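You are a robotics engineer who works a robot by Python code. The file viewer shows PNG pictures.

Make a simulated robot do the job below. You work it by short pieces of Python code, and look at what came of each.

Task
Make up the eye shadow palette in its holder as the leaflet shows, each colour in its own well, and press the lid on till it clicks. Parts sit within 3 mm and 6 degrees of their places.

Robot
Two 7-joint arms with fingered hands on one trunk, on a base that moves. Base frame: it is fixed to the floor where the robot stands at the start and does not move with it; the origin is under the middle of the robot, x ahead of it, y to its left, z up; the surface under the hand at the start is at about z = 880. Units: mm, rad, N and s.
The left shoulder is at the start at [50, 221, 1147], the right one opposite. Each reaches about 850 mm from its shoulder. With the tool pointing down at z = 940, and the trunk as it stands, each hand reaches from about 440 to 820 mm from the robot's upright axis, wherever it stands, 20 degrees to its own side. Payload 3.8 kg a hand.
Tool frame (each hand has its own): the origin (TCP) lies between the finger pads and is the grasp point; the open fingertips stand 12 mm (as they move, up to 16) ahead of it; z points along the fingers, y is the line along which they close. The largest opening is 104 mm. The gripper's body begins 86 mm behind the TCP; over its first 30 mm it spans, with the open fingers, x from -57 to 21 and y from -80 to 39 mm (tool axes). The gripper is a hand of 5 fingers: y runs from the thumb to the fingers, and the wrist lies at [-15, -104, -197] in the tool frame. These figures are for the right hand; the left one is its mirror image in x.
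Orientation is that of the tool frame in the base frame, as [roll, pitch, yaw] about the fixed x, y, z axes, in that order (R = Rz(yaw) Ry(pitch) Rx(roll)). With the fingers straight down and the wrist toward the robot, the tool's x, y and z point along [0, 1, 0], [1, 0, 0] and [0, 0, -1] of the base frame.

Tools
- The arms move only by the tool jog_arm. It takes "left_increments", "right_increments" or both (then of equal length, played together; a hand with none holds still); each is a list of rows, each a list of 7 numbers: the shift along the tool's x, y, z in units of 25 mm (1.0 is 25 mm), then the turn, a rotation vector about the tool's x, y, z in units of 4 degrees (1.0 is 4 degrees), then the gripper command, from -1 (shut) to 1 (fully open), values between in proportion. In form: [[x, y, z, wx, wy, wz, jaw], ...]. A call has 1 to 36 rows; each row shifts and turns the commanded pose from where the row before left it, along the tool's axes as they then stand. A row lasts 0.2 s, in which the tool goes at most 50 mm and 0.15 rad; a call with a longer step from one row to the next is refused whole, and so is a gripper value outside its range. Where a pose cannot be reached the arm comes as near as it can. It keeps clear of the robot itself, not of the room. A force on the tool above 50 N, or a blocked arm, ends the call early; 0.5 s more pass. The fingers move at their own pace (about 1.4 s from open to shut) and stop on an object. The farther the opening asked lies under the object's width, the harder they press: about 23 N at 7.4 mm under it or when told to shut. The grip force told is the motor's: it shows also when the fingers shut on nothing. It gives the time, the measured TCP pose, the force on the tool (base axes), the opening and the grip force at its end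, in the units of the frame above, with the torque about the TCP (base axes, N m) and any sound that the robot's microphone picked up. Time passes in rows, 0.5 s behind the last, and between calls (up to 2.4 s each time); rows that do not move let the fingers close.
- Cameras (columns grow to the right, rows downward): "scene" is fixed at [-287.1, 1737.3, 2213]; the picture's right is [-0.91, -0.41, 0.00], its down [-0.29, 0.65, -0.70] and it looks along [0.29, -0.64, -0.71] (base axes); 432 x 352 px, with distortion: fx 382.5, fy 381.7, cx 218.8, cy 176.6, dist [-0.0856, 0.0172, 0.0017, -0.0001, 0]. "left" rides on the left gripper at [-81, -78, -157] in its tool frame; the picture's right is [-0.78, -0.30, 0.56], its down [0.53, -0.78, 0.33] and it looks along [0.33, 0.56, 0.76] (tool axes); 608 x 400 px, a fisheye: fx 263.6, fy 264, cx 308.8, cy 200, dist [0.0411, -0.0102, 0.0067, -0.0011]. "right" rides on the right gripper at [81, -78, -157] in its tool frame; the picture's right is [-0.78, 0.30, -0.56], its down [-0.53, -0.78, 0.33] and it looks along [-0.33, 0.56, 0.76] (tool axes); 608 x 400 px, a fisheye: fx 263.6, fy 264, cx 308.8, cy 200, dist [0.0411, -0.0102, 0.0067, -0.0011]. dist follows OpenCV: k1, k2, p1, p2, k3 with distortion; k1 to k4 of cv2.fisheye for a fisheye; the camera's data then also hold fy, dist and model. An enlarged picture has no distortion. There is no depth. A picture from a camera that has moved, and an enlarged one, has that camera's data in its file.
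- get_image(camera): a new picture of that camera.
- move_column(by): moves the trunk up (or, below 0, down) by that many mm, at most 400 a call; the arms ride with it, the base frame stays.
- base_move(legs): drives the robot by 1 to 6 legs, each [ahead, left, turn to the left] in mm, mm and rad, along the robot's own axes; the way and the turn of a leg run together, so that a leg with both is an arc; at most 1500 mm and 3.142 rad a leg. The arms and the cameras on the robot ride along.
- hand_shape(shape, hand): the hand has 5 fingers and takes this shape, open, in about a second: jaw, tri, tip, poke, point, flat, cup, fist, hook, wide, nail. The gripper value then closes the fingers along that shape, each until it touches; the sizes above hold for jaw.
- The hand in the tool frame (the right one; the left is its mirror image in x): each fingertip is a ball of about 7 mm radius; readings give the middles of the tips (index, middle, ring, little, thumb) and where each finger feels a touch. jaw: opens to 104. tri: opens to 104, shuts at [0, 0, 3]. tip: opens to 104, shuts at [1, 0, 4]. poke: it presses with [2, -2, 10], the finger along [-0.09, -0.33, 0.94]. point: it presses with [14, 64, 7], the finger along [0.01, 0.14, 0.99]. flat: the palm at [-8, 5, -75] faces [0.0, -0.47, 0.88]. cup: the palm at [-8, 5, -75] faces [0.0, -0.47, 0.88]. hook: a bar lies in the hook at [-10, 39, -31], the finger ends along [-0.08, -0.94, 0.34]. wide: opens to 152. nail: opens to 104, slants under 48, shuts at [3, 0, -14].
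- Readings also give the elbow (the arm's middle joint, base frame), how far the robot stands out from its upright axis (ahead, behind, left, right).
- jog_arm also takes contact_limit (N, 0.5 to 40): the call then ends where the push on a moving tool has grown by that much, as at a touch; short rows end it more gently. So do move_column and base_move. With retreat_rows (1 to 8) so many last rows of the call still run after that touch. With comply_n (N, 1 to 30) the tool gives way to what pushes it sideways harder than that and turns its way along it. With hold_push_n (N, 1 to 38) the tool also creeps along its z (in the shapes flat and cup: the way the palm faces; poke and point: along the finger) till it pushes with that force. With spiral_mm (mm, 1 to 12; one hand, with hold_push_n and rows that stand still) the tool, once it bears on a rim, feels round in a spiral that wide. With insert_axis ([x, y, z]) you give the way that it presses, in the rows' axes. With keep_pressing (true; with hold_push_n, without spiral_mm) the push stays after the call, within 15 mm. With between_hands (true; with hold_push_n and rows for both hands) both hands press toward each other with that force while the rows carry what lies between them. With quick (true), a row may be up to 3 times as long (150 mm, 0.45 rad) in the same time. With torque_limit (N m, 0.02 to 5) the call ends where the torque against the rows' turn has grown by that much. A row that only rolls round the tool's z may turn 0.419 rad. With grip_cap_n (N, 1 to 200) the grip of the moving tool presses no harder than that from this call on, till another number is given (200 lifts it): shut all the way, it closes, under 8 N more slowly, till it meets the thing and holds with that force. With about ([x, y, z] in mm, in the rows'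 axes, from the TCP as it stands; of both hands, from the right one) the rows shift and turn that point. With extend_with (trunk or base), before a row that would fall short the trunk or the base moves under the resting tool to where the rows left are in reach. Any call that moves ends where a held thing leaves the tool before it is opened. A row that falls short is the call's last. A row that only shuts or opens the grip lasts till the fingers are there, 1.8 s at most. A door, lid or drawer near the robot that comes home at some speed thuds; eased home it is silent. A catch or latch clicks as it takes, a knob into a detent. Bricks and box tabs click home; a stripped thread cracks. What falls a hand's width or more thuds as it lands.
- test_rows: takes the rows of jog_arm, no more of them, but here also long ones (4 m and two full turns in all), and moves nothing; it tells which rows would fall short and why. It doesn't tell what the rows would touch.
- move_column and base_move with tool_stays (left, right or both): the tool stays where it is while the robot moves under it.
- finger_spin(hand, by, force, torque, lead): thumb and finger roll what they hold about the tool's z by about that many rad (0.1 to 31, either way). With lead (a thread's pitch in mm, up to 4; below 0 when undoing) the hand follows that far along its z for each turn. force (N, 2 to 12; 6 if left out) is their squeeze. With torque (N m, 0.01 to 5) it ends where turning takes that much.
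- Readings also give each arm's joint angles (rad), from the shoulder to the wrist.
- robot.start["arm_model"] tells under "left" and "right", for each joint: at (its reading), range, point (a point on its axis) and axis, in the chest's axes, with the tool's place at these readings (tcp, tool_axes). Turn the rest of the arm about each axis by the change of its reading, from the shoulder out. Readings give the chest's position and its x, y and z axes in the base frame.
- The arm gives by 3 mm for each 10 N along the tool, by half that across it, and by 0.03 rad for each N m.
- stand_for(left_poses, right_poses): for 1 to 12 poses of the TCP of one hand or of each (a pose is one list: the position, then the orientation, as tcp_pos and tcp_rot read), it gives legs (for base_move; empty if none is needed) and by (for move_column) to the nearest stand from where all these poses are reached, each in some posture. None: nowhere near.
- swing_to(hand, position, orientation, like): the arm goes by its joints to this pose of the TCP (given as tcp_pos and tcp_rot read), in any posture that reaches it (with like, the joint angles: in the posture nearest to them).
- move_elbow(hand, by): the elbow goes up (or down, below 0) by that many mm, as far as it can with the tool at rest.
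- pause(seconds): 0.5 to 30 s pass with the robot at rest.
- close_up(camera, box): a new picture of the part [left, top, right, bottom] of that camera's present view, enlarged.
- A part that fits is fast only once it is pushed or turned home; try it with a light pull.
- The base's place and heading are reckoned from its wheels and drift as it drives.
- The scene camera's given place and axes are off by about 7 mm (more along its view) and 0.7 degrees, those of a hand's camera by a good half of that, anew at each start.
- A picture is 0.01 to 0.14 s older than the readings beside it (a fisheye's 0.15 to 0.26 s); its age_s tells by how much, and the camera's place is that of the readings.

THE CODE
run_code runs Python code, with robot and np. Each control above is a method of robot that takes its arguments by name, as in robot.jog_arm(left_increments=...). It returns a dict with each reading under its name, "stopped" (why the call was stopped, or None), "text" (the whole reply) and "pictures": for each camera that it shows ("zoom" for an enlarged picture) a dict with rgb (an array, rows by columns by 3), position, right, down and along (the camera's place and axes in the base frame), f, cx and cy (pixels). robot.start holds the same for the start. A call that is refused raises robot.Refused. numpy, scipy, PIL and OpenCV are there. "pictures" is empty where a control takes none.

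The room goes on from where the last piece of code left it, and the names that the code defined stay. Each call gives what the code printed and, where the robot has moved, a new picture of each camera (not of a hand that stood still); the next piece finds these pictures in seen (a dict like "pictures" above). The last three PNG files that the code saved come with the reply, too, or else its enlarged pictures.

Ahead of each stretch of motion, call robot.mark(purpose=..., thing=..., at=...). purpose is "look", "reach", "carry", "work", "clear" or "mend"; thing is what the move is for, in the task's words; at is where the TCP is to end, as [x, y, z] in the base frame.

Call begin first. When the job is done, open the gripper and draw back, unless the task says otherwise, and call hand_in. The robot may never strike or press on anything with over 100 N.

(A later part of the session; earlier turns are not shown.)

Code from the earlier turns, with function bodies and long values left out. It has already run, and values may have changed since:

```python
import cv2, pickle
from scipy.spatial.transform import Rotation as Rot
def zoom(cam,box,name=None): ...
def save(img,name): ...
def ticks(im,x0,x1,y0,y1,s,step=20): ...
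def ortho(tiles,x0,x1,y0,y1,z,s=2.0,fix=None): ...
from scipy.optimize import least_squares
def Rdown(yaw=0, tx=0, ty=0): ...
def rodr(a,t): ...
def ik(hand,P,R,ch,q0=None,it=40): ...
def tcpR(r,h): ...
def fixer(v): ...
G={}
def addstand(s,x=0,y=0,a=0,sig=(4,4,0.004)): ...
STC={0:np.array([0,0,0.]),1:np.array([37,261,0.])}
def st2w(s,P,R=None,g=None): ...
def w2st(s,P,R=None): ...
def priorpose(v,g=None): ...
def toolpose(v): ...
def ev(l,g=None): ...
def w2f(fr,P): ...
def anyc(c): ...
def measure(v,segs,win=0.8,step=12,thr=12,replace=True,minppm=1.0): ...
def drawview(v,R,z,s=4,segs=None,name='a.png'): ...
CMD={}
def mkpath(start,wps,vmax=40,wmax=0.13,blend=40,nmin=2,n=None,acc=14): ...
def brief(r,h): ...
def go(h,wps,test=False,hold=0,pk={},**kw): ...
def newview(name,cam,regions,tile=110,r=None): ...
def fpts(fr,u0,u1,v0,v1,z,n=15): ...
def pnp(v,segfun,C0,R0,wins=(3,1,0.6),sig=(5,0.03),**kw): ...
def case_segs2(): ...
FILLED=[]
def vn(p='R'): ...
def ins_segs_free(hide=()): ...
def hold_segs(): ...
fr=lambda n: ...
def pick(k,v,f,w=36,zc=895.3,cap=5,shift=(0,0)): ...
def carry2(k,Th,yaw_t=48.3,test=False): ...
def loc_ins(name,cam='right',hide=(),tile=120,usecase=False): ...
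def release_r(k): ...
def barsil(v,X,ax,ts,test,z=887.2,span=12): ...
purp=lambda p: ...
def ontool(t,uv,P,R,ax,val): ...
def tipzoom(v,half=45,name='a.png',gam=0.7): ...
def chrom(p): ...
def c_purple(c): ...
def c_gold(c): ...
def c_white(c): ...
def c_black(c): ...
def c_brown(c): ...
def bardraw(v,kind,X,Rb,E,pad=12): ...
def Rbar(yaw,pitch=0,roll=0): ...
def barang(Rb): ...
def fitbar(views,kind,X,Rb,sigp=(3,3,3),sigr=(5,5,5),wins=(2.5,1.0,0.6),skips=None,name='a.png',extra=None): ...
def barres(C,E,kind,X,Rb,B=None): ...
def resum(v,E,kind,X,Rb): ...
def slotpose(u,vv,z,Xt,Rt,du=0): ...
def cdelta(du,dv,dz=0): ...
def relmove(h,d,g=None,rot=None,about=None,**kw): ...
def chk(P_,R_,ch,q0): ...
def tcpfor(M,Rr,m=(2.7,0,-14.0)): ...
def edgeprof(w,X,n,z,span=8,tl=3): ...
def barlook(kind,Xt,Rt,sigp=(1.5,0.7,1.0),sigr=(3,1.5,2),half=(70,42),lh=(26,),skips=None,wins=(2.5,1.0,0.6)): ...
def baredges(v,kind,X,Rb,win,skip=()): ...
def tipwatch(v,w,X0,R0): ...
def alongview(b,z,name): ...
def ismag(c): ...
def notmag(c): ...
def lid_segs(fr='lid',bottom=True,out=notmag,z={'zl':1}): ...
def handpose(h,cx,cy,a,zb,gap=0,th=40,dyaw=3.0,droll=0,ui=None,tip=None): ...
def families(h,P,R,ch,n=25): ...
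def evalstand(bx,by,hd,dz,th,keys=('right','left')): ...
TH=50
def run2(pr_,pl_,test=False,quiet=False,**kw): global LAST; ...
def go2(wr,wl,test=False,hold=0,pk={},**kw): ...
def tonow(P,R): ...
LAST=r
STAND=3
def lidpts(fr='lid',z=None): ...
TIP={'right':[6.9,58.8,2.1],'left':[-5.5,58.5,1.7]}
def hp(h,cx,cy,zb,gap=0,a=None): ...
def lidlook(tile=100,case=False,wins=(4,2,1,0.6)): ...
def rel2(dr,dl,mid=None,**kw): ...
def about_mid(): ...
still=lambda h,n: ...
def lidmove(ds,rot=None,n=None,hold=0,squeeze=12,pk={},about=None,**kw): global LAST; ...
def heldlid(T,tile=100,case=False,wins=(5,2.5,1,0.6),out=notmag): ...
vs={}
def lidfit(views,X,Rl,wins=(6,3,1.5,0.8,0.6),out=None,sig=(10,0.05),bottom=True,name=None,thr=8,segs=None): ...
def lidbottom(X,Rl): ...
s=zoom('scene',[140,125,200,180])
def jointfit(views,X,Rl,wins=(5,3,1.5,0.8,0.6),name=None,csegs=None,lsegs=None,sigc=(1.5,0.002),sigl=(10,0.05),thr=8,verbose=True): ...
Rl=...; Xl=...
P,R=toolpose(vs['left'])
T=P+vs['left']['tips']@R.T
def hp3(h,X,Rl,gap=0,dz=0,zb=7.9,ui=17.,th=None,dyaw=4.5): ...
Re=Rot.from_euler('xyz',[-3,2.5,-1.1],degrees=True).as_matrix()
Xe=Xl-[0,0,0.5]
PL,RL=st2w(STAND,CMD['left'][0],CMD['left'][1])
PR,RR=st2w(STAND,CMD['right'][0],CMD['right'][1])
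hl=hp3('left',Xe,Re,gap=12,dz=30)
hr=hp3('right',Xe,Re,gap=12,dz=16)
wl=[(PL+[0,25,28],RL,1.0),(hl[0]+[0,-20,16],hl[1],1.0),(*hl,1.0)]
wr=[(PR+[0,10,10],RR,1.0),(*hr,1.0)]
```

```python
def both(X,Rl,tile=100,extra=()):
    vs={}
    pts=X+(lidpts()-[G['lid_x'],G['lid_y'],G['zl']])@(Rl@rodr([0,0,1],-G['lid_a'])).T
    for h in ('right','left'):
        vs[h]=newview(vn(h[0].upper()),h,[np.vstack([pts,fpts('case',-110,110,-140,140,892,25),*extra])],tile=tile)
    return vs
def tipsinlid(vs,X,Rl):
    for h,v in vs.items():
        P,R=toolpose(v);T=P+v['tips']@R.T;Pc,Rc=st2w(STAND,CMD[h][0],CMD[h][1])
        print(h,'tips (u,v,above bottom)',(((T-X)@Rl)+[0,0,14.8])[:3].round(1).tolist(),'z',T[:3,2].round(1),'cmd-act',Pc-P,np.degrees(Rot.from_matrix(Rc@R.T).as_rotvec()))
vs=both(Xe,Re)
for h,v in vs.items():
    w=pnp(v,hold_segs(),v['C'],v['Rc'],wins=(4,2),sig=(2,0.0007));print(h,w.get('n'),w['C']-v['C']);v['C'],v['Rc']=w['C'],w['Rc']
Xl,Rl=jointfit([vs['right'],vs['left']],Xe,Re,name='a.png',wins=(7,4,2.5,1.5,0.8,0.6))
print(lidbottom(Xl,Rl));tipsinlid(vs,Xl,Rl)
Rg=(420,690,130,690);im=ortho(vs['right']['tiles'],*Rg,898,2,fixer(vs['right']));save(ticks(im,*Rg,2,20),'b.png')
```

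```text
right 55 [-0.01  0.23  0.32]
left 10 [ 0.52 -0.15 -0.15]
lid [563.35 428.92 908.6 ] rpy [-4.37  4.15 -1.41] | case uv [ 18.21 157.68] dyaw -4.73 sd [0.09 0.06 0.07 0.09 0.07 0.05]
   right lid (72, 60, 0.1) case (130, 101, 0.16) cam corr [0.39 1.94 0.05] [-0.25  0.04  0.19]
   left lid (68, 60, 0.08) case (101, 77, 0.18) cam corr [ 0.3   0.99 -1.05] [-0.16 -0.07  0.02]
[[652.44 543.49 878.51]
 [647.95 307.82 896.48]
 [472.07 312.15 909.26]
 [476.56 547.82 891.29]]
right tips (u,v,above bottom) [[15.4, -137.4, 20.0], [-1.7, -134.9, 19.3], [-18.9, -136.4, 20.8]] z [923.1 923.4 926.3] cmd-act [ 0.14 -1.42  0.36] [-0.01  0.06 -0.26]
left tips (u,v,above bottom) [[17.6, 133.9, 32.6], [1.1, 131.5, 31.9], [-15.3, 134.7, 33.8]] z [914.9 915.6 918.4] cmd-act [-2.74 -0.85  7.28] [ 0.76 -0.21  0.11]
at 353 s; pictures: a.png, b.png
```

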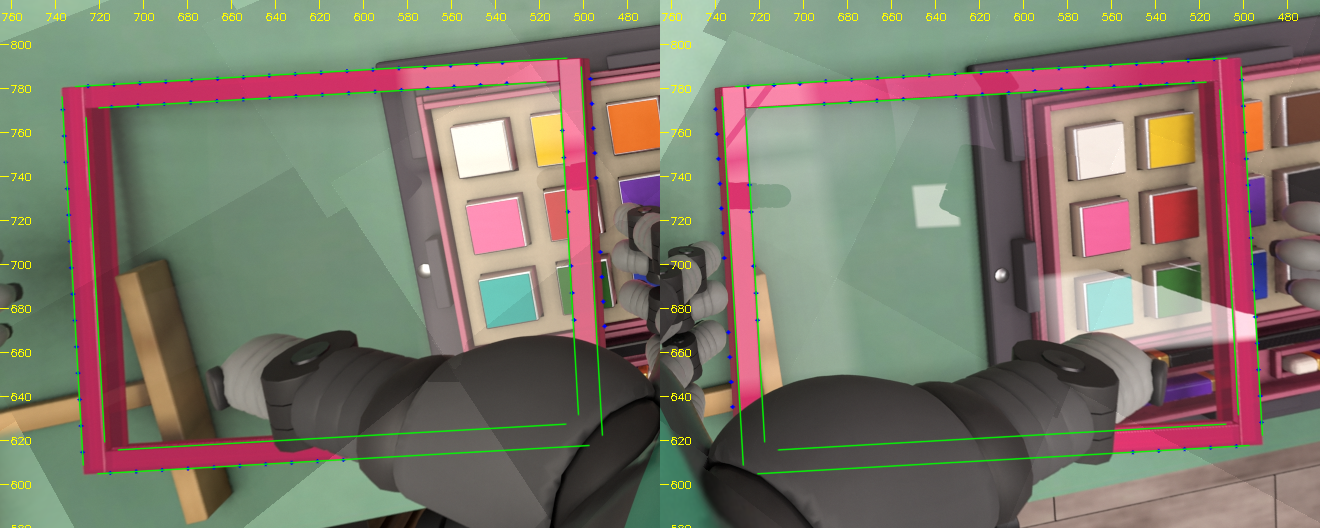

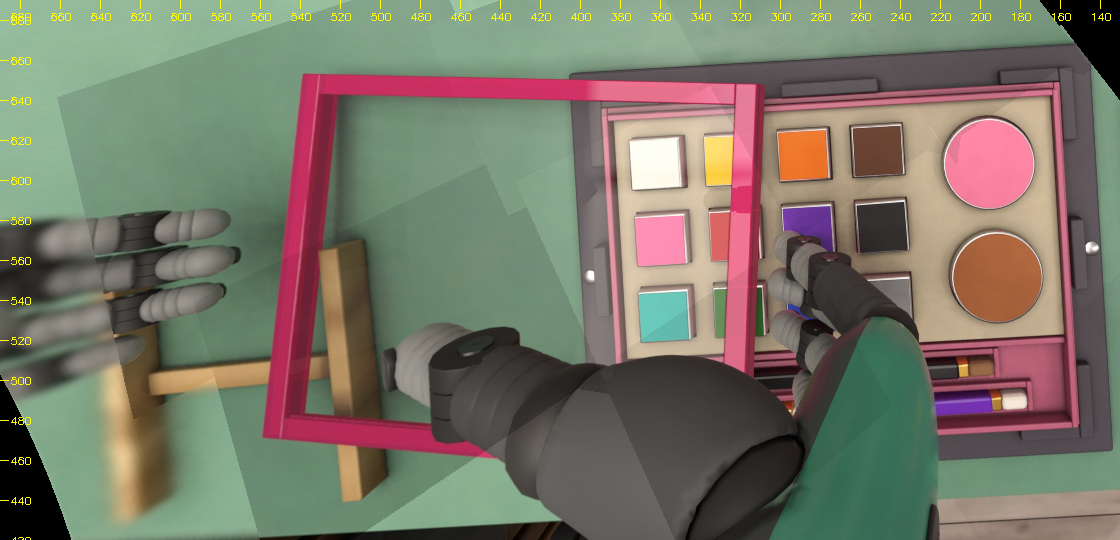

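```python
for h,v in vs.items():
    P,R=toolpose(v);Pp,Rp=st2w(STAND,np.array(LAST[h+'_tcp_pos'],float),tcpR(LAST,h))
    Pn,Rn_=w2st(STAND,P,Rp if h=='left' else st2w(STAND,CMD[h][0],CMD[h][1])[1]);CMD[h]=[Pn,Rn_,1.0]
TIP={h:list(LAST[h+'_fingertips'][0]) for h in TIP}
W={h:[(*hp3(h,Xl,Rl,gap=8,zb=14),1.0),(*hp3(h,Xl,Rl,gap=4,zb=8.0),1.0)] for h in TIP}
go2(W['right'],W['left'],test=True)
c=(np.array(LAST['chest position']),np.array(LAST['chest axes']).T)
Xlev=np.array([Xl[0],Xl[1],922.]);Rlev=rodr([0,0,1],G['case_a'])
for h in TIP:
    for X_,R_ in ((Xl,Rl),(Xlev,Rlev)):
        q,e,mg,el=ik(h,*w2st(STAND,*hp3(h,X_,R_,gap=-4)),c,LAST[h+'_joint angles'],it=4);print(h,q,round(e,1),el)
robot.mark(purpose='reach',thing='lid',at=[572,340,955])
r=go2(W['right'],W['left'],hold=2,pk=dict(vmax=10,acc=5,blend=3))
vs=both(Xl,Rl,tile=120)
Xl2,Rl2=jointfit([vs['right'],vs['left']],Xl,Rl,name='a.png',wins=(3,2,1.2,0.8,0.6));tipsinlid(vs,Xl2,Rl2)
```

```text
3 every row is in reach
left fingertips at the last pose, as now bent (base frame): [[581.0, 557.0, 892.0], [564.0, 556.0, 893.0], [548.0, 558.0, 896.0], [533.0, 571.0, 911.0], [587.0, 489.0, 990.0]]
right fingertips at the last pose, as now bent (base frame): [[578.0, 300.0, 911.0], [561.0, 303.0, 911.0], [544.0, 301.0, 915.0], [529.0, 291.0, 931.0], [586.0, 382.0, 996.0]]
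right [ 1.46  0.79 -1.24  1.92  1.57 -1.66  2.87] 0.0 [ 420.12   -3.55 1104.06]
right [ 1.44  0.86 -1.2   1.96  1.55 -1.57  2.75] 0.0 [ 408.26  -18.7  1102.86]
left [ 1.13  0.76 -0.87  1.8   1.48 -1.74  2.45] 0.0 [ 329.1   807.59 1041.8 ]
left [ 1.17  0.79 -0.87  1.93  1.43 -1.77  2.62] 0.0 [ 327.74  813.57 1051.3 ]
right t 355.1 stopped: None | tcp [578.1, 339.3, 955.2] [-2.35, 0.067, -0.1] cmd [579.07 340.3  954.79] F [0.6, -0.4, -0.7] w 101.7 grip 0.0
   tips [6.1, 59.3, 2.7] [0.3, -58.8, 1.6] q [1.456, 0.827, -1.225, 1.939, 1.573, -1.656, 2.852] elbow [414.0, -8.6, 1104.6] chest [125.6, 382.0, 1154.7]
    {'left_mean force': [0.21, -0.64, 0.02], 'right_mean force': [0.08, 0.28, -0.21], "left joints allow a turn about the tool's z of": [1.745, -0.873], "right joints allow a turn about the tool's z of": [1.047, -2.094]}
left t 355.1 stopped: None | tcp [581.0, 524.3, 940.6] [-2.2, -0.076, -3.084] cmd [582.45 525.84 940.7 ] F [0.0, 0.0, -0.3] w 101.2 grip 0.0
   tips [-5.8, 58.9, 3.3] [-0.1, -60.5, 2.0] q [1.127, 0.777, -0.864, 1.81, 1.485, -1.745, 2.443] elbow [327.8, 810.9, 1043.7] chest [125.6, 382.0, 1154.7]
    {'left_mean force': [0.21, -0.64, 0.02], 'right_mean force': [0.08, 0.28, -0.21], "left joints allow a turn about the tool's z of": [1.745, -0.873], "right joints allow a turn about the tool's z of": [1.047, -2.094]}
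lid [563.62 428.79 908.75] rpy [-4.28  4.23 -1.38] | case uv [ 18.47 157.53] dyaw -4.70 sd [0.09 0.07 0.08 0.08 0.06 0.06]
   right lid (57, 53, 0.08) case (104, 75, 0.13) cam corr [-0.02  1.14 -0.04] [-0.14 -0.13  0.  ]
   left lid (52, 50, 0.04) case (99, 70, 0.13) cam corr [-0.06  1.55 -1.32] [-0.08  0.14 -0.02]
right tips (u,v,above bottom) [[16.4, -128.9, 7.9], [-0.7, -126.2, 7.5], [-17.8, -127.5, 9.6]] z [910.2 910.9 914.4] cmd-act [ 0.43 -0.18  0.25] [ 0.1   0.09 -0.05]
left tips (u,v,above bottom) [[15.9, 129.0, 7.2], [-0.6, 126.6, 6.9], [-17.0, 129.8, 9.1]] z [890.4 891.5 894.7] cmd-act [0.93 0.25 0.39] [-0.02 -0.01 -0.05]
at 355 s; pictures: scene, right, left, a.png
```

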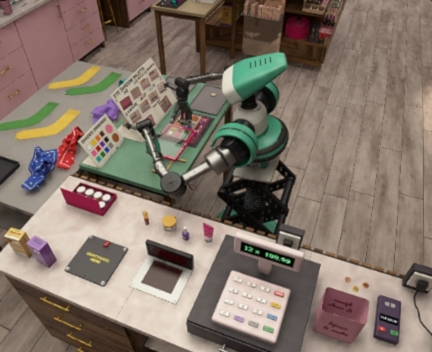

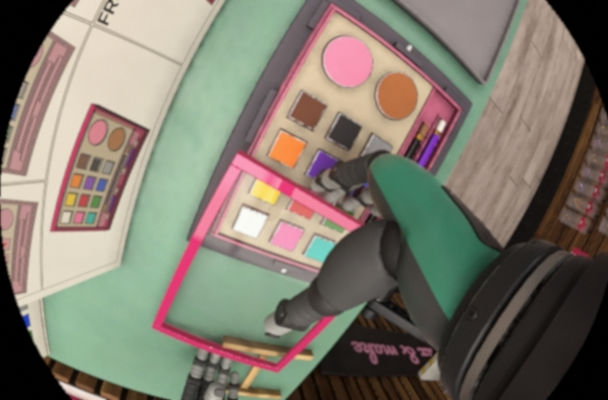

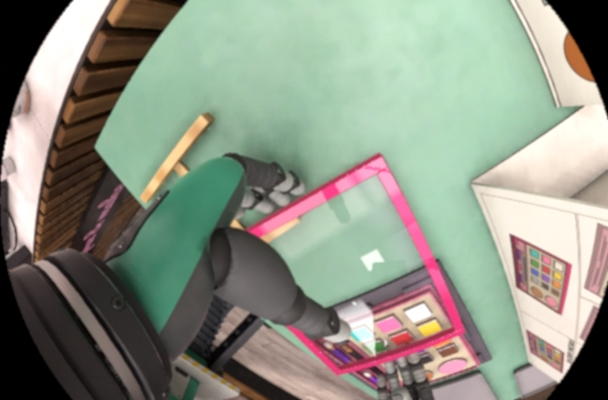

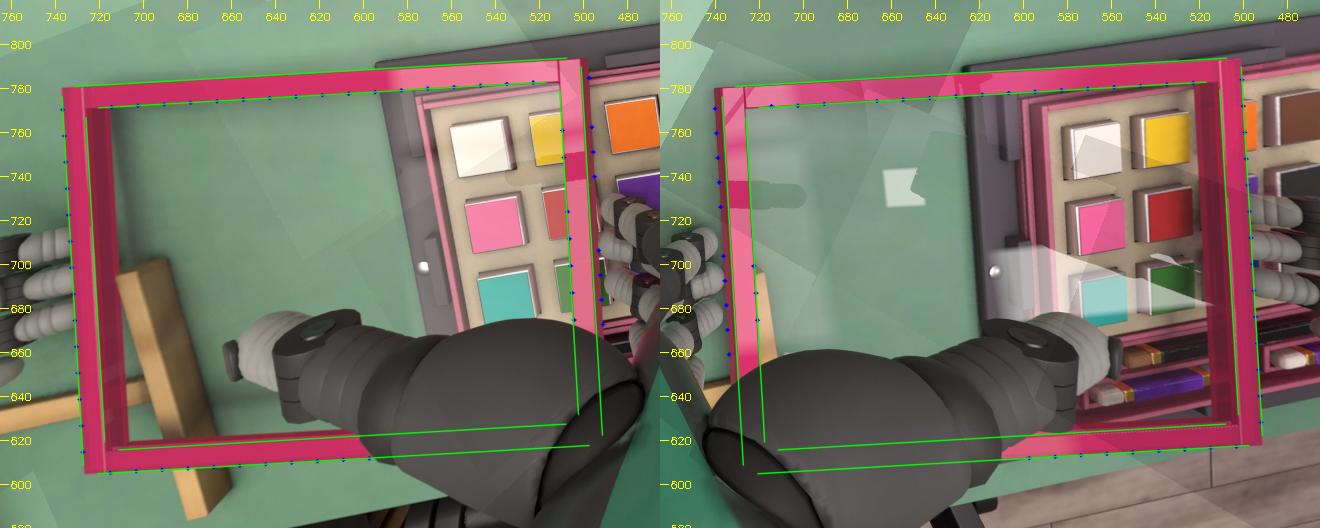

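```python
ey=Rl2[:,1]
r=rel2(ey*9.3+[0,0,-0.3],-ey*9.7,pk=dict(n=5),hold=4)
print(r['right_fingertips'],r['left_fingertips'])
```

```text
right t 357.3 stopped: None | tcp [578.8, 345.4, 952.3] [-2.369, 0.066, -0.101] cmd [579.22 349.57 953.8 ] F [-0.7, -9.2, 1.8] w 103.7 grip 0.1
   tips [6.1, 57.6, 3.0] [0.3, -58.8, 1.6] q [1.463, 0.798, -1.234, 1.923, 1.564, -1.674, 2.866] elbow [421.2, -2.0, 1104.4] chest [125.5, 382.1, 1154.7]
    {'left_mean force': [0.0, 7.8, 0.85], 'left_touch': [[-5.6, 55.3, 6.7], [11.2, 57.2, 7.3], [27.9, 55.7, 3.9], None, None], 'right_mean force': [0.19, -7.44, 2.07], 'right_touch': [[6.2, 55.0, 7.3], [-11.3, 57.5, 6.1], [-27.8, 56.7, 3.5], None, None], "left joints allow a turn about the tool's z of": [1.745, -1.396], "right joints allow a turn about the tool's z of": [0.175, -2.269]}
left t 357.3 stopped: None | tcp [581.0, 519.4, 941.3] [-2.212, -0.078, -3.083] cmd [582.3  516.17 941.43] F [0.5, 8.8, 0.4] w 103.5 grip 0.1
   tips [-6.0, 57.4, 2.6] [-0.3, -58.9, 1.8] q [1.138, 0.757, -0.873, 1.806, 1.475, -1.758, 2.463] elbow [328.5, 807.0, 1044.0] chest [125.5, 382.1, 1154.7]
    {'left_mean force': [0.0, 7.8, 0.85], 'left_touch': [[-5.6, 55.3, 6.7], [11.2, 57.2, 7.3], [27.9, 55.7, 3.9], None, None], 'right_mean force': [0.19, -7.44, 2.07], 'right_touch': [[6.2, 55.0, 7.3], [-11.3, 57.5, 6.1], [-27.8, 56.7, 3.5], None, None], "left joints allow a turn about the tool's z of": [1.745, -1.396], "right joints allow a turn about the tool's z of": [0.175, -2.269]}
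[[6.1, 57.6, 3.0], [-10.7, 59.8, 3.6], [-26.3, 58.9, 0.0], [-42.7, 56.9, -18.3], [0.3, -58.8, 1.6]] [[-6.0, 57.4, 2.6], [10.7, 59.3, 3.7], [28.4, 59.8, -0.3], [42.9, 56.5, -18.9], [-0.3, -58.9, 1.8]]
at 357 s; pictures: scene, right, left
```

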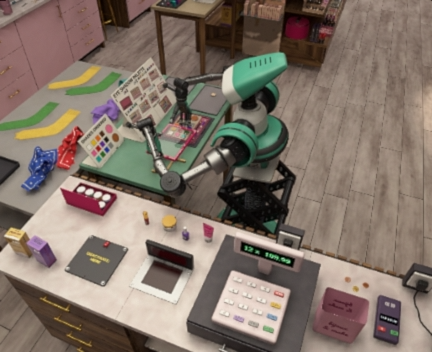

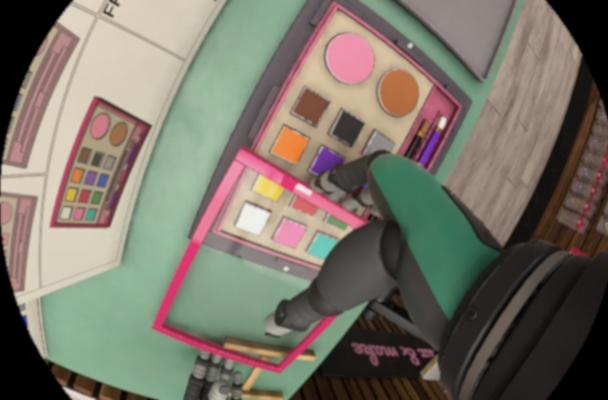

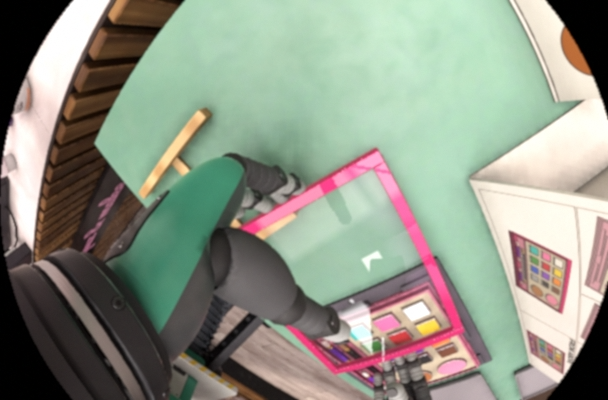

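```python
def rigid(steps,C,hold=2,pk={},sq=0,test=False,**kw):
    """steps: list of (shift, Q) of the lid about its point C, world frame; sq: extra squeeze per hand (mm)"""
    I=np.eye(3);ps=mkpath([np.zeros(3),I,1.],[(np.array(d,float),Q,1.) for d,Q in steps],**pk);ps+=[ps[-1]]*hold
    out={}
    for h in ('right','left'):
        P,R=st2w(STAND,CMD[h][0],CMD[h][1])
        out[h]=[[*w2st(STAND,C+d+Q@(P-C),Q@R),1.0] for d,Q,g in ps]
    return run2(out['right'],out['left'],test,**kw)
r=rel2(ey*5.5+[0,0,1.5],-ey*5.5+[0,0,1.5],pk=dict(n=3),hold=3)
if not r['stopped'] and 10<abs(r['left_mean force'][1])<24:
    robot.mark(purpose='carry',thing='lid',at=[570,345,965])
    Q=Rlev@Rl2.T
    r=rigid([((0,0,8),np.eye(3)),((0,0,14.5),Q)],Xl2,hold=4,pk=dict(vmax=5,wmax=0.016,acc=2.5,blend=3))
    print(r['right_fingertips'],r['left_fingertips'])
    Xe=Xl2+[0,0,15];vs=both(Xe,Rlev,tile=120)
    Xl3,Rl3=jointfit([vs['right'],vs['left']],Xe,Rlev,name='a.png',wins=(7,4,2,1.2,0.8,0.6));tipsinlid(vs,Xl3,Rl3);print(lidbottom(Xl3,Rl3))
```

```text
right t 359.0 stopped: None | tcp [579.7, 346.5, 953.6] [-2.38, 0.067, -0.1] cmd [579.31 355.05 954.89] F [-0.4, -17.0, 0.7] w 99.4 grip 0.1
   tips [6.0, 59.4, 2.2] [0.3, -58.8, 1.6] q [1.47, 0.784, -1.236, 1.915, 1.562, -1.688, 2.871] elbow [421.5, -1.1, 1103.9] chest [125.7, 382.0, 1154.7]
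    {'left_mean force': [0.26, 15.1, -1.73], 'left_touch': [[-5.2, 54.8, 6.6], [11.9, 58.6, 7.3], [28.8, 55.9, 4.1], None, None], 'right_mean force': [-0.51, -15.34, 0.27], 'right_touch': [[6.0, 55.7, 5.1], [-11.0, 58.3, 7.3], [-28.7, 56.6, 2.4], None, None], "left joints allow a turn about the tool's z of": [1.745, -0.698], "right joints allow a turn about the tool's z of": [0.175, -2.269]}
left t 359.0 stopped: None | tcp [581.4, 517.3, 943.5] [-2.225, -0.079, -3.083] cmd [582.21 510.68 943.33] F [1.0, 16.8, -1.9] w 102.9 grip 0.1
   tips [-6.0, 57.4, 2.6] [-0.3, -60.7, 2.0] q [1.148, 0.747, -0.878, 1.805, 1.468, -1.768, 2.471] elbow [333.0, 806.5, 1042.4] chest [125.7, 382.0, 1154.7]
    {'left_mean force': [0.26, 15.1, -1.73], 'left_touch': [[-5.2, 54.8, 6.6], [11.9, 58.6, 7.3], [28.8, 55.9, 4.1], None, None], 'right_mean force': [-0.51, -15.34, 0.27], 'right_touch': [[6.0, 55.7, 5.1], [-11.0, 58.3, 7.3], [-28.7, 56.6, 2.4], None, None], "left joints allow a turn about the tool's z of": [1.745, -0.698], "right joints allow a turn about the tool's z of": [0.175, -2.269]}
right t 362.7 stopped: None | tcp [583.5, 343.7, 964.7] [-2.306, 0.001, -0.018] cmd [582.15 353.03 964.82] F [2.0, -19.8, -0.7] w 101.3 grip 0.0
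   tips [6.1, 55.7, 4.1] [-0.2, -60.3, 2.0] q [1.471, 0.852, -1.222, 1.958, 1.559, -1.607, 2.756] elbow [412.2, -17.0, 1109.5] chest [127.2, 383.9, 1154.9]
    {'left_mean force': [-1.8, 19.08, -1.09], 'left_touch': [[-6.0, 53.3, 7.5], [12.1, 57.2, 8.1], [28.0, 55.7, 4.6], None, None], 'right_mean force': [1.52, -19.23, -0.48], 'right_touch': [[6.4, 52.8, 7.5], [-11.1, 54.9, 6.6], [-28.1, 54.5, 4.9], None, None], "left joints allow a turn about the tool's z of": [1.92, -0.524], "right joints allow a turn about the tool's z of": [1.047, -2.094]}
left t 362.7 stopped: None | tcp [571.0, 516.0, 965.4] [-2.3, -0.005, -3.005] cmd [573.11 508.85 964.89] F [-1.1, 21.2, -0.5] w 100.8 grip 0.1
   tips [-6.5, 56.7, 2.6] [-0.3, -60.7, 2.0] q [1.206, 0.778, -0.901, 1.932, 1.433, -1.796, 2.637] elbow [333.8, 810.6, 1057.1] chest [127.2, 383.9, 1154.9]
    {'left_mean force': [-1.8, 19.08, -1.09], 'left_touch': [[-6.0, 53.3, 7.5], [12.1, 57.2, 8.1], [28.0, 55.7, 4.6], None, None], 'right_mean force': [1.52, -19.23, -0.48], 'right_touch': [[6.4, 52.8, 7.5], [-11.1, 54.9, 6.6], [-28.1, 54.5, 4.9], None, None], "left joints allow a turn about the tool's z of": [1.92, -0.524], "right joints allow a turn about the tool's z of": [1.047, -2.094]}
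[[6.1, 55.7, 4.1], [-10.8, 57.7, 4.8], [-28.3, 59.1, 0.0], [-42.7, 56.9, -18.3], [-0.2, -60.3, 2.0]] [[-6.5, 56.7, 2.6], [10.8, 58.5, 3.8], [27.5, 58.8, -0.3], [42.9, 56.5, -18.9], [-0.3, -60.7, 2.0]]
lid [562.91 431.03 920.35] rpy [-0.6   0.87  3.64] | case uv [ 17.89 159.81] dyaw 0.32 sd [0.11 0.12 0.3  0.17 0.33 0.07]
   right lid (44, 38, 0.1) case (105, 97, 0.11) cam corr [-0.99  2.65  0.05] [-0.46 -0.29  0.22]
   left lid (37, 34, 0.08) case (89, 75, 0.08) cam corr [ 3.05  4.55 -4.35] [-0.11  0.83  0.02]
right tips (u,v,above bottom) [[17.7, -123.4, 13.6], [0.8, -122.9, 11.3], [-17.0, -126.0, 13.2]] z [920.2 918.2 920.3] cmd-act [-1.29  8.15  0.88] [ 2.49  0.12 -0.27]
left tips (u,v,above bottom) [[17.7, 124.1, 14.3], [0.4, 123.2, 12.2], [-16.5, 125.3, 14.8]] z [918.2 916.4 919.3] cmd-act [  0.84 -12.     2.52] [-1.7  -1.42  0.08]
[[643.19 554.41 902.97]
 [658.22 318.5  905.46]
 [482.2  307.31 908.14]
 [467.16 543.22 905.65]]
at 363 s; pictures: scene, right, left, a.png
```

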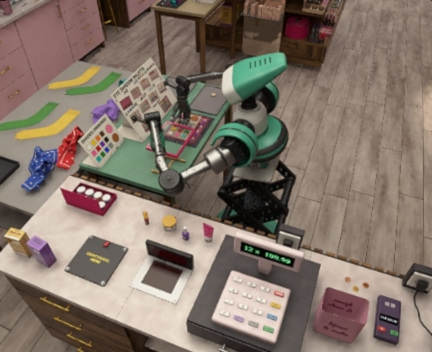

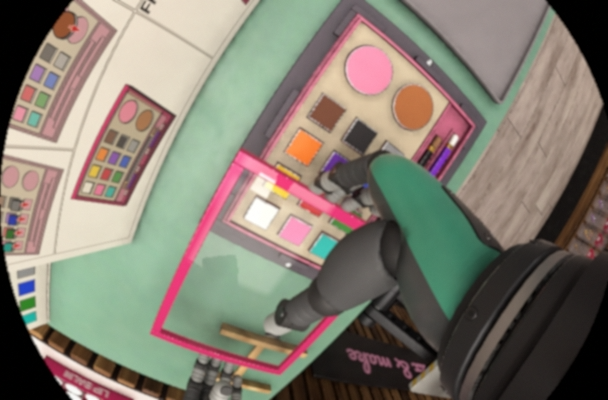

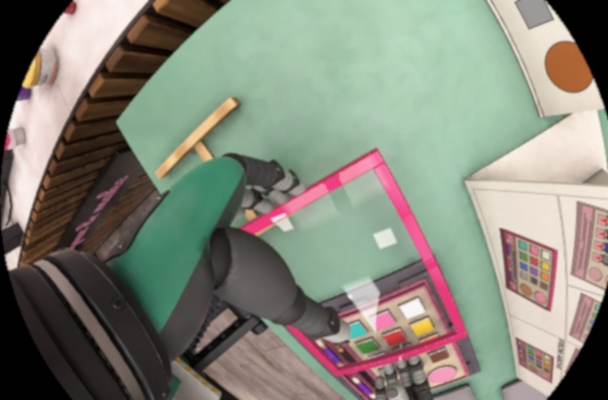

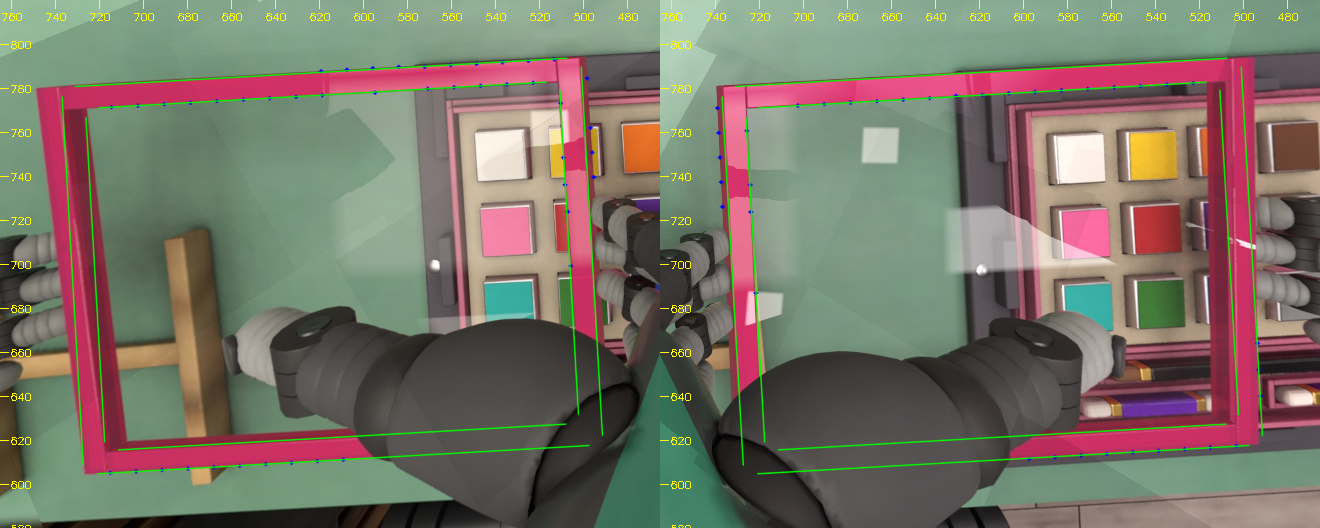

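```python
def relocate(vs):
    for h,v in vs.items():
        v['C'],v['Rc']=priorpose(v);v['C']=v['C']+[0.2,1.2,-0.5]
import io,contextlib
def multistart(vs,X,Rl,starts,**kw):
    out=[]
    for dz,ro,pi in starts:
        relocate(vs);buf=io.StringIO()
        with contextlib.redirect_stdout(buf): Xq,Rq=jointfit([vs['right'],vs['left']],X+[0,0,dz],Rot.from_euler('xy',[ro,pi],degrees=True).as_matrix()@Rl,**kw)
        t=buf.getvalue();import re;sc=sum(int(m) for m in re.findall(r'lid \(\d+, (\d+)',t));out.append((sc,Xq,Rq,t,{h:(v['C'].copy(),v['Rc'].copy()) for h,v in vs.items()}))
    print([o[0] for o in out]);b=max(out,key=lambda o:o[0]);print(b[3],end='')
    for h,v in vs.items(): v['C'],v['Rc']=b[4][h]
    return b[1],b[2]
Xl3,Rl3=multistart(vs,np.array([563,430,924.]),Rlev,[(0,0,-1.5),(2,0,-2),(2,0.7,-1),(4,0,-2.5)],wins=(3,2,1.2,0.8,0.6))
Xl3,Rl3=jointfit([vs['right'],vs['left']],Xl3,Rl3,name='a.png',wins=(1.2,0.8,0.6));tipsinlid(vs,Xl3,Rl3);print(lidbottom(Xl3,Rl3))
```

```text
[96, 96, 96, 96]
lid [563.49 429.19 925.82] rpy [-0.05 -1.66  3.58] | case uv [ 18.37 157.94] dyaw 0.26 sd [0.08 0.09 0.11 0.11 0.07 0.07]
   right lid (53, 50, 0.08) case (104, 78, 0.13) cam corr [ 0.1   0.91 -0.54] [-0.12 -0.01  0.2 ]
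   left lid (48, 46, 0.06) case (98, 77, 0.14) cam corr [ 0.62  1.51 -1.81] [-0.18  0.08  0.04]
lid [563.49 429.19 925.82] rpy [-0.05 -1.66  3.58] | case uv [ 18.37 157.94] dyaw 0.26 sd [0.08 0.09 0.11 0.11 0.07 0.07]
   right lid (53, 50, 0.08) case (104, 77, 0.13) cam corr [ 0.1   0.91 -0.54] [-0.12 -0.01  0.2 ]
   left lid (48, 46, 0.06) case (98, 77, 0.14) cam corr [ 0.62  1.51 -1.81] [-0.18  0.08  0.04]
right tips (u,v,above bottom) [[17.2, -122.0, 8.5], [0.2, -121.5, 7.0], [-17.5, -124.6, 9.8]] z [920.1 918.2 920.4] cmd-act [-1.57  8.92  0.7 ] [ 2.16 -0.17 -0.26]
left tips (u,v,above bottom) [[16.9, 122.7, 8.5], [-0.5, 121.8, 6.9], [-17.3, 123.8, 10.0]] z [919.9 917.9 920.5] cmd-act [ 1.18 -8.75  0.85] [-1.64 -0.67  0.05]
[[644.54 552.68 913.48]
 [659.28 316.74 913.68]
 [483.3  305.74 908.58]
 [468.55 541.68 908.37]]
at 363 s; pictures: a.png
```

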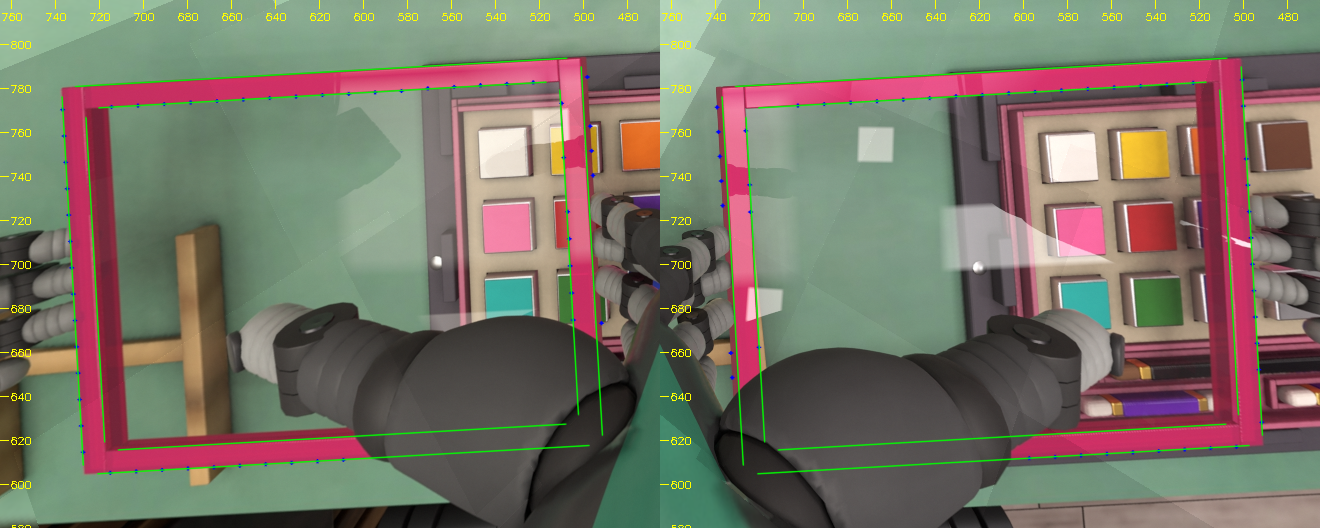

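```python
r=robot.pause(seconds=1.5);LAST=r
for h in TIP: brief(r,h)
print(r['right_fingertips'],r['left_fingertips'])
vs=both(Xl3,Rl3,tile=120);relocate(vs)
Xl4,Rl4=jointfit([vs['right'],vs['left']],Xl3,Rl3,name='a.png',wins=(2.5,1.2,0.8,0.6));tipsinlid(vs,Xl4,Rl4)
```

```text
right t 364.2 stopped: None | tcp [582.5, 342.4, 964.6] [-2.306, 0.001, -0.019] cmd [582.15 353.03 964.82] F [2.4, -19.5, -1.4] w 101.3 grip 0.1
   tips [5.9, 56.2, 2.7] [-0.2, -60.3, 2.0] q [1.47, 0.852, -1.223, 1.96, 1.559, -1.607, 2.756] elbow [412.2, -17.0, 1109.5] chest [127.2, 383.9, 1154.9]
    {'left_mean force': [-1.43, 20.27, -0.53], 'left_touch': [[-4.9, 52.3, 7.2], [12.1, 54.4, 7.1], None, None, None], 'right_mean force': [1.3, -20.53, -0.98], 'right_touch': [[6.0, 54.4, 7.2], [-10.9, 56.0, 6.9], None, None, None]}
left t 364.2 stopped: None | tcp [571.3, 516.1, 965.7] [-2.301, -0.003, -3.0] cmd [573.11 508.85 964.89] F [-1.5, 19.7, -0.6] w 100.5 grip 0.1
   tips [-5.9, 55.0, 3.0] [-0.3, -60.7, 2.0] q [1.206, 0.778, -0.899, 1.932, 1.433, -1.796, 2.639] elbow [333.8, 810.6, 1057.1] chest [127.2, 383.9, 1154.9]
    {'left_mean force': [-1.43, 20.27, -0.53], 'left_touch': [[-4.9, 52.3, 7.2], [12.1, 54.4, 7.1], None, None, None], 'right_mean force': [1.3, -20.53, -0.98], 'right_touch': [[6.0, 54.4, 7.2], [-10.9, 56.0, 6.9], None, None, None]}
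[[5.9, 56.2, 2.7], [-11.0, 59.6, 3.9], [-28.3, 59.1, 0.0], [-42.7, 56.9, -18.3], [-0.2, -60.3, 2.0]] [[-5.9, 55.0, 3.0], [10.4, 57.7, 4.2], [27.1, 59.4, -0.5], [42.9, 56.5, -18.9], [-0.3, -60.7, 2.0]]
lid [563.5  428.07 925.77] rpy [ 0.36 -1.52  3.46] | case uv [ 18.31 156.83] dyaw 0.14 sd [0.08 0.07 0.09 0.08 0.07 0.07]
   right lid (54, 51, 0.08) case (103, 87, 0.14) cam corr [-0.35  1.83 -0.18] [-0.29 -0.08  0.21]
   left lid (45, 41, 0.04) case (98, 73, 0.15) cam corr [ 0.85  1.71 -2.24] [-0.26  0.16 -0.03]
right tips (u,v,above bottom) [[16.9, -122.8, 9.3], [-0.1, -122.9, 6.4], [-17.5, -124.1, 9.9]] z [919.9 916.6 919.6] cmd-act [-1.29  9.33  1.56] [ 2.32 -0.1  -0.21]
left tips (u,v,above bottom) [[16.5, 122.5, 8.6], [0.1, 122.1, 6.4], [-16.9, 125.5, 8.8]] z [920.8 918.1 920.1] cmd-act [ 0.84 -8.95  0.93] [-1.63 -0.66 -0.17]
at 364 s; pictures: scene, a.png
```

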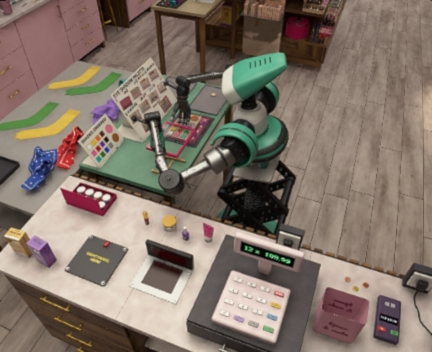

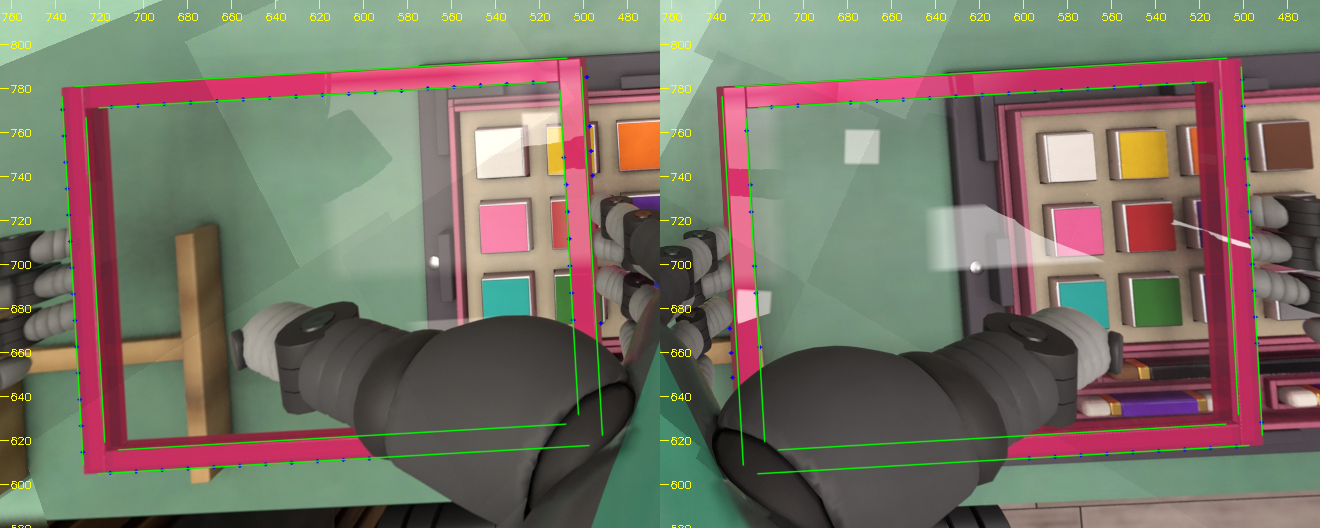

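```python
b=LAST['robot x, y, heading'];D=np.array([G['case_x'],G['case_y']])-Xl4[:2];hd=b[2]+G['st3_a']
t=rodr([0,0,1],-hd)[:2,:2]@D;print(t)
Tl={}
for h,v in vs.items(): P,R=toolpose(v);Tl[h]=(R.T@(Xl4-P),R.T@Rl4)
before={h:(np.array(LAST[h+'_tcp_pos'],float),tcpR(LAST,h)) for h in TIP};b0=np.array(b)
robot.mark(purpose='carry',thing='lid',at=[573,185,965])
r=robot.base_move(legs=[[float(t[0]),float(t[1]),0.0]],contact_limit=12);LAST=r;print(r['stopped'],r['robot x, y, heading'])
r=robot.pause(seconds=0.5);LAST=r;b1=np.array(r['robot x, y, heading']);print(b1)
Qb=rodr([0,0,1],b1[2]-b0[2])
for h in TIP:
    CMD[h]=[np.array([*b1[:2],0])+Qb@(CMD[h][0]-[*b0[:2],0]),Qb@CMD[h][1],1.0];brief(r,h)
STC[4]=np.array([*b1[:2],0.]);o=st2w(3,STC[4])-STC[4];addstand(4,o[0],o[1],G['st3_a']);STAND=4
print(r['right_fingertips'],r['left_fingertips'])
```

```text
[ -22.84 -156.23]
None [106.1, 225.8, 0.084]
[106.1  225.8    0.08]
right t 371.1 stopped: None | tcp [574.5, 185.6, 963.4] [-2.304, 0.002, -0.018] cmd [572.61 197.59 964.82] F [1.0, -18.4, -0.4] w 101.9 grip 0.0
   tips [6.1, 56.6, 2.6] [-0.2, -60.3, 2.0] q [1.47, 0.853, -1.222, 1.96, 1.56, -1.606, 2.758] elbow [402.1, -175.2, 1109.7] chest [117.9, 224.8, 1153.7]
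    {'left_mean force': [-1.46, 18.65, -1.15], 'left_touch': [[-6.5, 53.7, 6.8], [10.7, 55.7, 6.9], [28.8, 56.1, 4.7], None, None], 'right_mean force': [1.22, -18.77, -1.12], 'right_touch': [[6.1, 53.3, 6.3], [-11.7, 56.2, 7.0], None, None, None]}
left t 371.1 stopped: None | tcp [562.8, 358.7, 966.4] [-2.298, -0.004, -3.001] cmd [564.36 353.46 964.89] F [-1.2, 18.5, 0.2] w 101.7 grip 0.0
   tips [-6.3, 57.6, 3.4] [-0.3, -60.7, 2.0] q [1.204, 0.78, -0.899, 1.934, 1.433, -1.792, 2.641] elbow [324.2, 653.7, 1055.7] chest [117.9, 224.8, 1153.7]
    {'left_mean force': [-1.46, 18.65, -1.15], 'left_touch': [[-6.5, 53.7, 6.8], [10.7, 55.7, 6.9], [28.8, 56.1, 4.7], None, None], 'right_mean force': [1.22, -18.77, -1.12], 'right_touch': [[6.1, 53.3, 6.3], [-11.7, 56.2, 7.0], None, None, None]}
[[6.1, 56.6, 2.6], [-11.0, 59.6, 3.9], [-28.2, 60.6, -0.2], [-42.7, 56.9, -18.3], [-0.2, -60.3, 2.0]] [[-6.3, 57.6, 3.4], [11.3, 58.6, 4.7], [27.1, 59.4, -0.5], [42.9, 56.5, -18.9], [-0.3, -60.7, 2.0]]
at 371 s; pictures: scene, right, left
```

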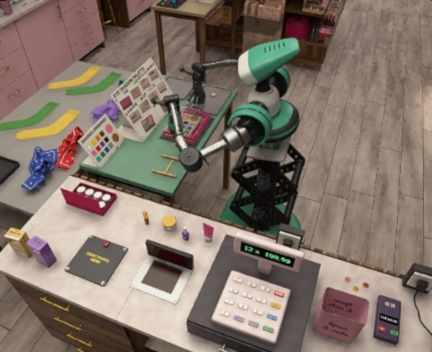

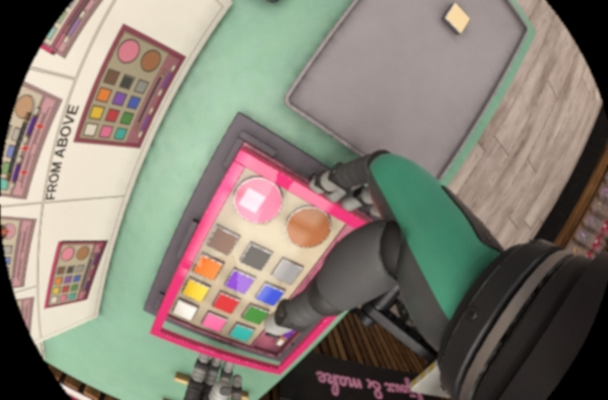

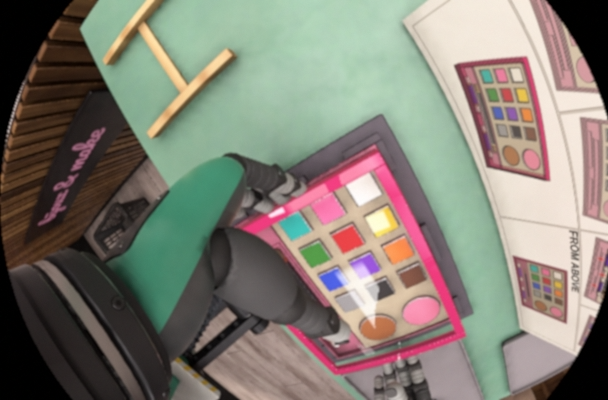

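```python
def predict(vs,Tl):
    Xs=[];Rs_=[]
    for h,v in vs.items(): P,R=toolpose(v);Xs.append(P+R@Tl[h][0]);Rs_.append(R@Tl[h][1])
    return np.mean(Xs,0),Rot.from_matrix(Rs_).mean().as_matrix()
vs=both(np.array([G['case_x'],G['case_y'],925.8]),Rl4,tile=100);relocate(vs)
for h,v in vs.items():
    w=pnp(v,hold_segs(),v['C'],v['Rc'],wins=(5,2.5,1.2),sig=(3,0.0007));print(h,w.get('n'),[sum(e[1]==k and e[2 if k==0 else 3].get('cPU' if k==0 else 'cPV')==s for e in w['edges']) for k in(0,1) for s in(1,-1)],w['C']-priorpose(v)[0]);v['C'],v['Rc'],v['edges']=w['C'],w['Rc'],w['edges']
Xe,Re=predict(vs,Tl);print(Xe,Rot.from_matrix(Re).as_euler('xyz',degrees=True))
for h,v in vs.items(): drawview(v,(430,690,115,425),891,3.4,segs=hold_segs(),name=h+'.png')
```

```text
right 37 [22, 0, 15, 0] [-0.61  1.57 -0.07]
left 37 [22, 0, 0, 15] [-0.53  1.22 -0.66]
[554.03 270.6  926.74] [ 0.6  -1.57  3.38]
at 371 s; pictures: right.png, left.png
```

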